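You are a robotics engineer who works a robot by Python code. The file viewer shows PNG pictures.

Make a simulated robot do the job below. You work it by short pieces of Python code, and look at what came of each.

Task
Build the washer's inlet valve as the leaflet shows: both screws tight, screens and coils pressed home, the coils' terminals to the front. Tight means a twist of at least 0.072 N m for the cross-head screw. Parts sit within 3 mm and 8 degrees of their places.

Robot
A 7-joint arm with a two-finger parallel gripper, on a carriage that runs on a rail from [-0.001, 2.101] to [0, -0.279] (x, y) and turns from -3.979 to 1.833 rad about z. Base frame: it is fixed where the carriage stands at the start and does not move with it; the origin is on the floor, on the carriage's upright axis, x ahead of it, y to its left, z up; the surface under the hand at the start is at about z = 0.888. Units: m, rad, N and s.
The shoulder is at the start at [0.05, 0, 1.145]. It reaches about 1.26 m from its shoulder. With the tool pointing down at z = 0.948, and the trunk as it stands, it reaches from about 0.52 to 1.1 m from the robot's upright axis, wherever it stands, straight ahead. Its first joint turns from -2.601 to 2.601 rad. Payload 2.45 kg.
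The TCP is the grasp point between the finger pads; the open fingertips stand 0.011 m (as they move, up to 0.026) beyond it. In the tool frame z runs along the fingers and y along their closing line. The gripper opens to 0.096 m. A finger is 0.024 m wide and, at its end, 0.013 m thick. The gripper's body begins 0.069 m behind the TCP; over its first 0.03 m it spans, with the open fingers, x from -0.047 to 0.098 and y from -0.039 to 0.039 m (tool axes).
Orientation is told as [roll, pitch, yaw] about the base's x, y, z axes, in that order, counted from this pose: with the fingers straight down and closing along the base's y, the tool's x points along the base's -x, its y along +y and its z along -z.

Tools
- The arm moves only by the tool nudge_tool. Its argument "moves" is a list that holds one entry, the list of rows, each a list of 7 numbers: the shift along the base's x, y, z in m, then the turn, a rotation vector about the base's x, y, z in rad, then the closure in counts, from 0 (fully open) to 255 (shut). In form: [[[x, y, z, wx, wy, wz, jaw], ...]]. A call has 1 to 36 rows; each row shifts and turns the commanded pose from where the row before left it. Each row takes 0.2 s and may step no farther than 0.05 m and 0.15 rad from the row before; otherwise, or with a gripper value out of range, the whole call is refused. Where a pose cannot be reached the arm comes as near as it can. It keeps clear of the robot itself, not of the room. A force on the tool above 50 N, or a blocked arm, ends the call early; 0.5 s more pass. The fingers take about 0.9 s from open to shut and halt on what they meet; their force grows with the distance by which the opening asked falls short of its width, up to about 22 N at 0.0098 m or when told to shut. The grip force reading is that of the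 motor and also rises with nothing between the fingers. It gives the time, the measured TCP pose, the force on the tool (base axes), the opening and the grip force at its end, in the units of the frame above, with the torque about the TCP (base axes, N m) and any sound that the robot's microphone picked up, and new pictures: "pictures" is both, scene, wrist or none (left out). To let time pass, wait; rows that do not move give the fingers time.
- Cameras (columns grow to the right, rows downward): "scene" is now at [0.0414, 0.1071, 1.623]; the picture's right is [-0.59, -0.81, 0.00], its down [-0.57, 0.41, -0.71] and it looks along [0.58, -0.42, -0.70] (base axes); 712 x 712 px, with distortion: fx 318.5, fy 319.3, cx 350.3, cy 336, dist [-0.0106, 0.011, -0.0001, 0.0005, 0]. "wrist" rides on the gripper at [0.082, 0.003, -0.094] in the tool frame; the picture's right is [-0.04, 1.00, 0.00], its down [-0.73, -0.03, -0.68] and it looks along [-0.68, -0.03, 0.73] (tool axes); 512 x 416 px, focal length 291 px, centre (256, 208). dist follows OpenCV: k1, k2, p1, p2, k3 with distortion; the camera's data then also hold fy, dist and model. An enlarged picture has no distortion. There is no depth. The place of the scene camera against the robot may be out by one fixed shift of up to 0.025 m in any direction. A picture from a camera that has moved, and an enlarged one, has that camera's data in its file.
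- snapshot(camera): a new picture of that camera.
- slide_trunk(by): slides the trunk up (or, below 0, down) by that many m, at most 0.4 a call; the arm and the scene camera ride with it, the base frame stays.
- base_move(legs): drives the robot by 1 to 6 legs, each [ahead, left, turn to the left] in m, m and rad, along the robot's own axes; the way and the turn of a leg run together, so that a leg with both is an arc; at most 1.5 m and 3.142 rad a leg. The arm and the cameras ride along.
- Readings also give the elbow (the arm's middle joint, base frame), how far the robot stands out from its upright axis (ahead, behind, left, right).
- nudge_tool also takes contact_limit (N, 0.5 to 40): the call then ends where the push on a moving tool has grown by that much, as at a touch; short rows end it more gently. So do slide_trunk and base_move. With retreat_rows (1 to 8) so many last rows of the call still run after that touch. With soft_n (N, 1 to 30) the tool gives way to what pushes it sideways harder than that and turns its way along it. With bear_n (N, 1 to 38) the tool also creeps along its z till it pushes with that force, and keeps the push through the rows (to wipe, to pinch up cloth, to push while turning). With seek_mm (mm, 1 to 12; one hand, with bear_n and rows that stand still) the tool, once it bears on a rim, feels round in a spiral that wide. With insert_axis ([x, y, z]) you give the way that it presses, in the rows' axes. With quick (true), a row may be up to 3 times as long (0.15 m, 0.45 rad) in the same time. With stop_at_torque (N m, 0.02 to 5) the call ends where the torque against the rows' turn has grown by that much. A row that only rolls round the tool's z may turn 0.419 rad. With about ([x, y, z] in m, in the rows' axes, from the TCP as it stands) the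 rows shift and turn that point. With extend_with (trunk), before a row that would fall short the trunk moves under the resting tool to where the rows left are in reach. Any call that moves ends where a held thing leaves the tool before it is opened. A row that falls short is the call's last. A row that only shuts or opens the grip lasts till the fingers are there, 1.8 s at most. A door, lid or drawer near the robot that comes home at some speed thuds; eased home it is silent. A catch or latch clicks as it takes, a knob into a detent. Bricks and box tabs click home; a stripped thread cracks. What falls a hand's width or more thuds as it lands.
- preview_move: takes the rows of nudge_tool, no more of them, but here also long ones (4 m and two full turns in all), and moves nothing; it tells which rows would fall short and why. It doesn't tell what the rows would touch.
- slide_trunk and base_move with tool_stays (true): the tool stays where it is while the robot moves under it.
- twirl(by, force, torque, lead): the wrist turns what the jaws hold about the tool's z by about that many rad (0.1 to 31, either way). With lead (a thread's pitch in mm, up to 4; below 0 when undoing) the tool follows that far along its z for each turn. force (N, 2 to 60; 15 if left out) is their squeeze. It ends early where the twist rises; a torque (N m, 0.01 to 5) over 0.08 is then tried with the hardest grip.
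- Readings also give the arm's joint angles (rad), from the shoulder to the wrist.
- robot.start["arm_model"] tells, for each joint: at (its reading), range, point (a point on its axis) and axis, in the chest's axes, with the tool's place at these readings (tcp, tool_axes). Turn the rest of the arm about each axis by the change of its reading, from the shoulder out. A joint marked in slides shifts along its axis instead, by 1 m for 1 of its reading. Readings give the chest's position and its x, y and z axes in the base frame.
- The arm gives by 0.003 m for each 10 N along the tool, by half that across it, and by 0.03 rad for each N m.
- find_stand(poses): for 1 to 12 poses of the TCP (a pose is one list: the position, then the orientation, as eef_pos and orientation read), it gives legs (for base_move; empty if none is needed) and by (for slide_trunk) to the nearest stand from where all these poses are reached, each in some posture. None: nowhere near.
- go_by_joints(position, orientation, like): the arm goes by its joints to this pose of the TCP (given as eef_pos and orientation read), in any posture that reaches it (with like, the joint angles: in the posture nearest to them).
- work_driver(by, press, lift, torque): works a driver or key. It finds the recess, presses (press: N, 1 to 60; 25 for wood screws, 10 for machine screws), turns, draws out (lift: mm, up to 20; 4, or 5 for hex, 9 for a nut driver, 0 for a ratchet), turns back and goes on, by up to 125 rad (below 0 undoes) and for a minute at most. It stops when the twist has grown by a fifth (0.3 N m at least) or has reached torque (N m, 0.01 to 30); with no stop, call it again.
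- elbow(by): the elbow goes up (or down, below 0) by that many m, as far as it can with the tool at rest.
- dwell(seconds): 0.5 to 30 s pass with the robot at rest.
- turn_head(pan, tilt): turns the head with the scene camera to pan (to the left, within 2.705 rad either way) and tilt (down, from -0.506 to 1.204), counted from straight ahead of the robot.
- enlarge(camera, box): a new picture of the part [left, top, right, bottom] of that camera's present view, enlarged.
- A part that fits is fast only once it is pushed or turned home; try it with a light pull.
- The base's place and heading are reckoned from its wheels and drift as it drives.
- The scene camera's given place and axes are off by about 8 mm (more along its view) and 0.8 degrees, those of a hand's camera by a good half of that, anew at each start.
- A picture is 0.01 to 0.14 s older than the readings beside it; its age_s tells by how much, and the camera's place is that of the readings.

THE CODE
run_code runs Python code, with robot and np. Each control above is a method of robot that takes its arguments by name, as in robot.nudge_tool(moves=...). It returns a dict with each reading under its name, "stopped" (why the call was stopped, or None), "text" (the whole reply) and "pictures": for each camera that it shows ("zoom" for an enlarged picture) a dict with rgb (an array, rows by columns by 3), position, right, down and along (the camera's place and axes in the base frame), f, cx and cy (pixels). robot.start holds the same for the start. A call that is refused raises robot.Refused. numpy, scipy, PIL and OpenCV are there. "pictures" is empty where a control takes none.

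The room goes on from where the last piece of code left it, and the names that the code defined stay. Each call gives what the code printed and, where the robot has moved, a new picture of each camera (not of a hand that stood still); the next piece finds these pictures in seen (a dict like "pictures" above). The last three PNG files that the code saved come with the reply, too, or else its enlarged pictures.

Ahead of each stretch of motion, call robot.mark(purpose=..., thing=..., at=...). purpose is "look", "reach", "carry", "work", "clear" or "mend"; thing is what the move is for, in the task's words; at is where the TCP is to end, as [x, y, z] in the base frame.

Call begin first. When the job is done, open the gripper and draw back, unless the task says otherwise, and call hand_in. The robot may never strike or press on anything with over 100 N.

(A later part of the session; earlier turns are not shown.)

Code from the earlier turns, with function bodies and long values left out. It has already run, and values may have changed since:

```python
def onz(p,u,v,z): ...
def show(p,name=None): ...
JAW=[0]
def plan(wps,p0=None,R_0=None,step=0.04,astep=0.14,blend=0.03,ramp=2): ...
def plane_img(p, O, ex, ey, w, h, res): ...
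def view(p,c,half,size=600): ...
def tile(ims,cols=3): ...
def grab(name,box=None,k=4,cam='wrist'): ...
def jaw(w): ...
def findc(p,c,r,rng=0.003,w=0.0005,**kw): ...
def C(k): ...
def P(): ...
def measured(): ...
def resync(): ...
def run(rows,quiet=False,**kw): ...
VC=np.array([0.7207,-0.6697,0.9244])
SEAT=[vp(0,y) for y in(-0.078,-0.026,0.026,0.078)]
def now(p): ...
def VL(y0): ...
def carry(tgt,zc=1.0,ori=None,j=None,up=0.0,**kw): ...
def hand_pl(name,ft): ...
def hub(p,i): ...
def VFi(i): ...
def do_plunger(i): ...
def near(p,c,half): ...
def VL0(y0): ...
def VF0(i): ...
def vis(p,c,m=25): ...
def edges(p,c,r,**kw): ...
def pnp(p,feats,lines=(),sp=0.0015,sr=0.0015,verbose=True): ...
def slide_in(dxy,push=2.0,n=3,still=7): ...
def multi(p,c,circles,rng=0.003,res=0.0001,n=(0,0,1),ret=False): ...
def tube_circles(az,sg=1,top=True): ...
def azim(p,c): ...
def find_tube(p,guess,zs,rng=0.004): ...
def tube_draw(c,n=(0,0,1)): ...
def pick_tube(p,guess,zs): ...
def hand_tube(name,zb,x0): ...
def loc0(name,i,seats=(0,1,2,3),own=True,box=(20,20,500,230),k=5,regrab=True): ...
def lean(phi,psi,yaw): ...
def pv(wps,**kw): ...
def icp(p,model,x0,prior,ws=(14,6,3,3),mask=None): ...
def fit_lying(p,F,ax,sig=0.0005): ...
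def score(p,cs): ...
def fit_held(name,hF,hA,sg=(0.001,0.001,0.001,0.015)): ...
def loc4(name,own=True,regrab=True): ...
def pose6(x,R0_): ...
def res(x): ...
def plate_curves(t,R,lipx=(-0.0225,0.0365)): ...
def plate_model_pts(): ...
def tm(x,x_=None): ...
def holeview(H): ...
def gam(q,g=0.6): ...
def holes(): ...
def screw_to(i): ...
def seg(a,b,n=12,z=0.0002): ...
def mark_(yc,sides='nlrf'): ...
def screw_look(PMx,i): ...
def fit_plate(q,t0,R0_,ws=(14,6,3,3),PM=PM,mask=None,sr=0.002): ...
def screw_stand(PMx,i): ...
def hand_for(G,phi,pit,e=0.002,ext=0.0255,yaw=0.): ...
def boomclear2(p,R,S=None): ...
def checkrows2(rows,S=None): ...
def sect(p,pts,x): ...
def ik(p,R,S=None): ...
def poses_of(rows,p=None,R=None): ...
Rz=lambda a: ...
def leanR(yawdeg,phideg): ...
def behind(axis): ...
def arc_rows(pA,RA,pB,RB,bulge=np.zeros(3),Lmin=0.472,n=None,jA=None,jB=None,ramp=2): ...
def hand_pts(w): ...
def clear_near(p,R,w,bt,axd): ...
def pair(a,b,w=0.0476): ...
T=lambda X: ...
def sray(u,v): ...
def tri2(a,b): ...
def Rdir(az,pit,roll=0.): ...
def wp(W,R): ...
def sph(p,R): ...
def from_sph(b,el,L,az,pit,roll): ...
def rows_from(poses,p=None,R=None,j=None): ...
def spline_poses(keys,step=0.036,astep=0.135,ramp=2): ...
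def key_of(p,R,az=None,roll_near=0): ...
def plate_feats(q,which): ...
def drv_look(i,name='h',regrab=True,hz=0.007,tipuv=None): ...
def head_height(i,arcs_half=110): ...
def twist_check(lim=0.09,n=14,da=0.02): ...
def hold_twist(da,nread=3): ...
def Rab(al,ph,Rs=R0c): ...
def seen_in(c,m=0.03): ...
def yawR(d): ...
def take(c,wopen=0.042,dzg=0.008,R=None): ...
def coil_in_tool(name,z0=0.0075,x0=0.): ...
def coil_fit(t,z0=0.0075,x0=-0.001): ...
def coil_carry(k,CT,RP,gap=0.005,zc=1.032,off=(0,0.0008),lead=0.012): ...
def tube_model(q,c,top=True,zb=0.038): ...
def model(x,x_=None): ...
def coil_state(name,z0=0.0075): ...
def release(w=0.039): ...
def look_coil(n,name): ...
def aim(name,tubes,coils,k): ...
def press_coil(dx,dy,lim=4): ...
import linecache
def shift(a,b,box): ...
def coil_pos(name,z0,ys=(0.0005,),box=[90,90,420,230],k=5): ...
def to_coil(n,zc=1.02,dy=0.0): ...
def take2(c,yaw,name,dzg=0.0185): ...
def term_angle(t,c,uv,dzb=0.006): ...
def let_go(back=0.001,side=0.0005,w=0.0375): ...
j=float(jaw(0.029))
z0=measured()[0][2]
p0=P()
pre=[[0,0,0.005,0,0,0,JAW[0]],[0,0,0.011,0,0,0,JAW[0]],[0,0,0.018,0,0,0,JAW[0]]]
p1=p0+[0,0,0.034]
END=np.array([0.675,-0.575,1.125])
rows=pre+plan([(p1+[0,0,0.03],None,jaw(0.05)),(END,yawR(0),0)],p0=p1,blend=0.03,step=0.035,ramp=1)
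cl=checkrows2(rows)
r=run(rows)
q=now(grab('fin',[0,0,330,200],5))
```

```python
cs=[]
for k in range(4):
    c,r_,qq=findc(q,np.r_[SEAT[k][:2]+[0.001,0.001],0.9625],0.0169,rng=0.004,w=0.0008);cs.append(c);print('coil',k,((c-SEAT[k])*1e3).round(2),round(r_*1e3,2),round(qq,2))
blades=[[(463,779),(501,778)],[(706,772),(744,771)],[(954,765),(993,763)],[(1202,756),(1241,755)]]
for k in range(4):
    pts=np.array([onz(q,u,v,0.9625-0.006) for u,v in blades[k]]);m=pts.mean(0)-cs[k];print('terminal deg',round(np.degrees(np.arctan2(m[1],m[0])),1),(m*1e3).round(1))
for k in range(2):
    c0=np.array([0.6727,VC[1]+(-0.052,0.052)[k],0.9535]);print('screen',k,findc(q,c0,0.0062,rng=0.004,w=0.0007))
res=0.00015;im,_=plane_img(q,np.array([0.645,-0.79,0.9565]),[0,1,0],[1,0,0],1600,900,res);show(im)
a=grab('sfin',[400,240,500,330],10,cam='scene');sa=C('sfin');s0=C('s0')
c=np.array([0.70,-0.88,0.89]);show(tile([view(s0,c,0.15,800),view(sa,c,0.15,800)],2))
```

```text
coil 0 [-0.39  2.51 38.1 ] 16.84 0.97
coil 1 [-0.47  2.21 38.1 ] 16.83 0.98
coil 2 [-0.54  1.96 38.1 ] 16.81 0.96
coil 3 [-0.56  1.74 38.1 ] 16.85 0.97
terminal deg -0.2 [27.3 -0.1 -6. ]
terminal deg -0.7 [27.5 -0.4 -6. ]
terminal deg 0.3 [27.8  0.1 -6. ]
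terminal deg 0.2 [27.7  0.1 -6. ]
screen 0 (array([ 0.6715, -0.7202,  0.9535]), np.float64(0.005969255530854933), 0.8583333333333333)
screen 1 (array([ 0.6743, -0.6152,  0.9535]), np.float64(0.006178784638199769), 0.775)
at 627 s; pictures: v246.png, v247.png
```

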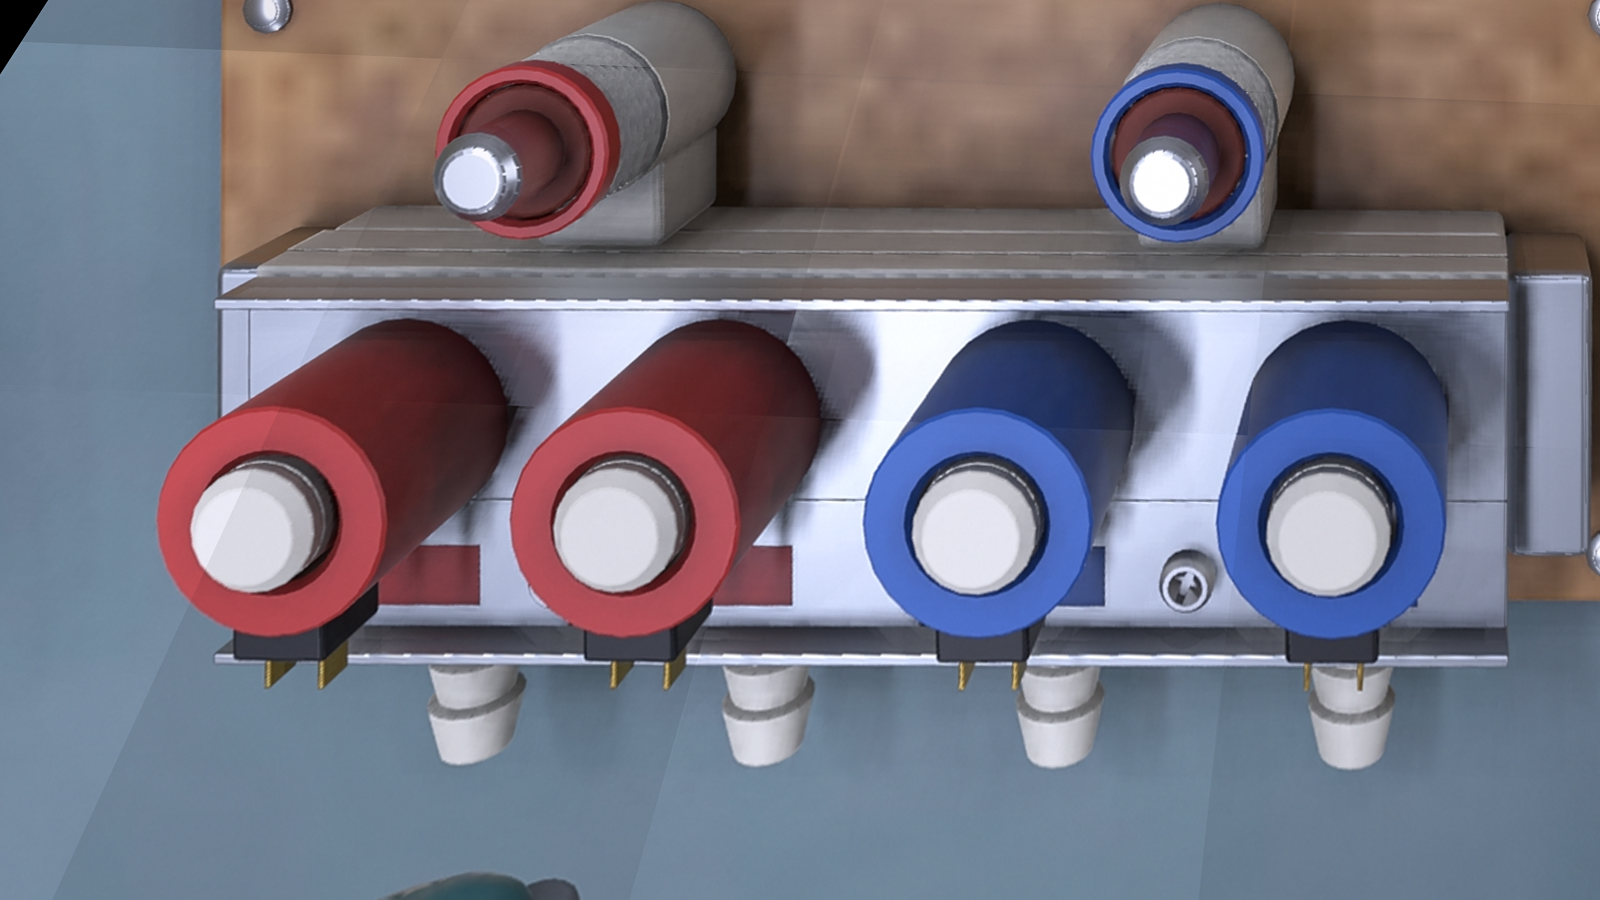

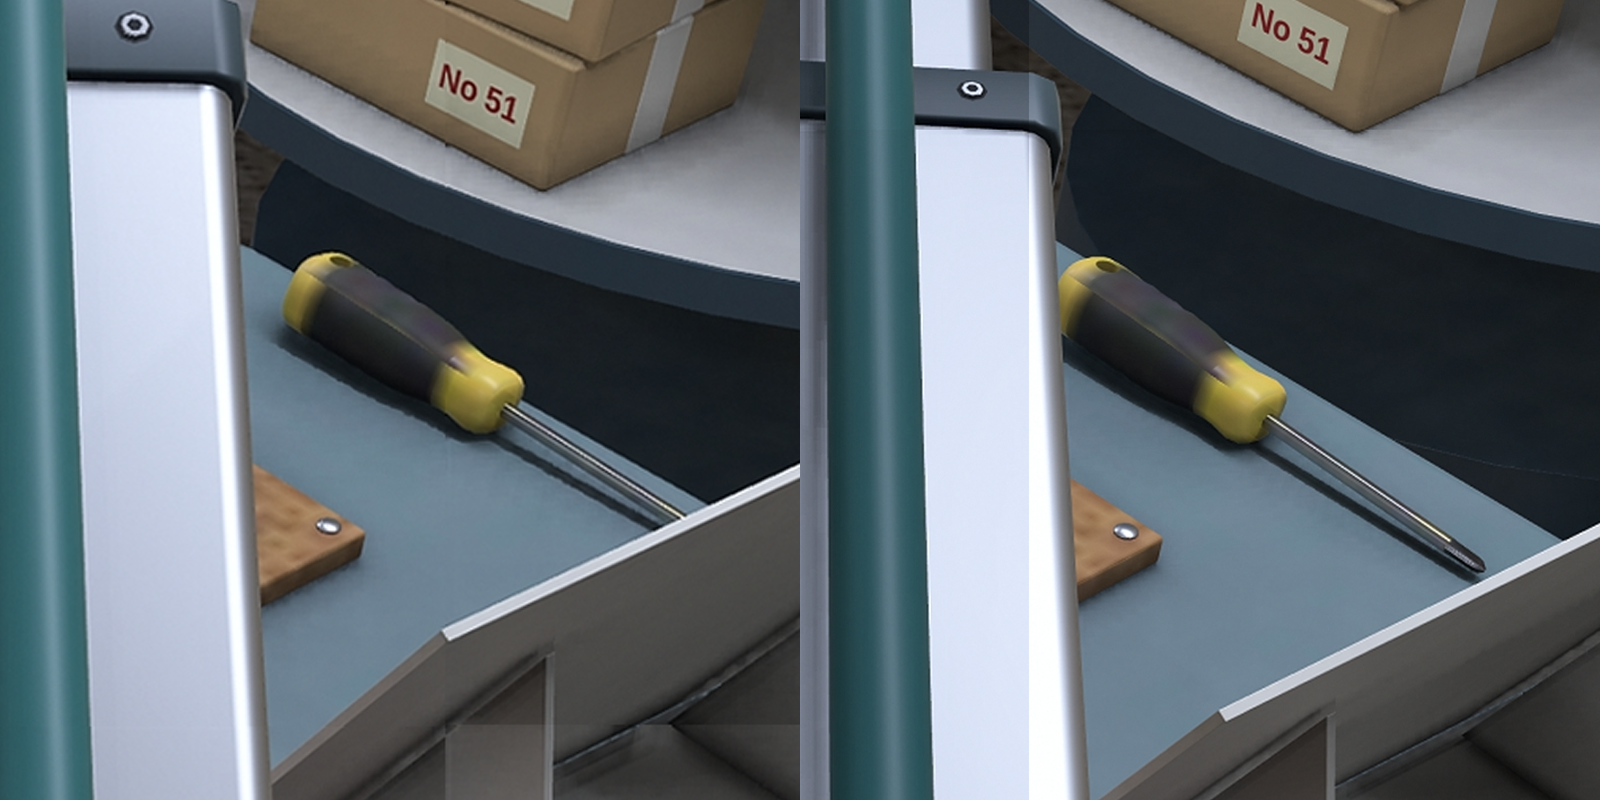

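Request:
hand_in()

```text
Handed in.
```

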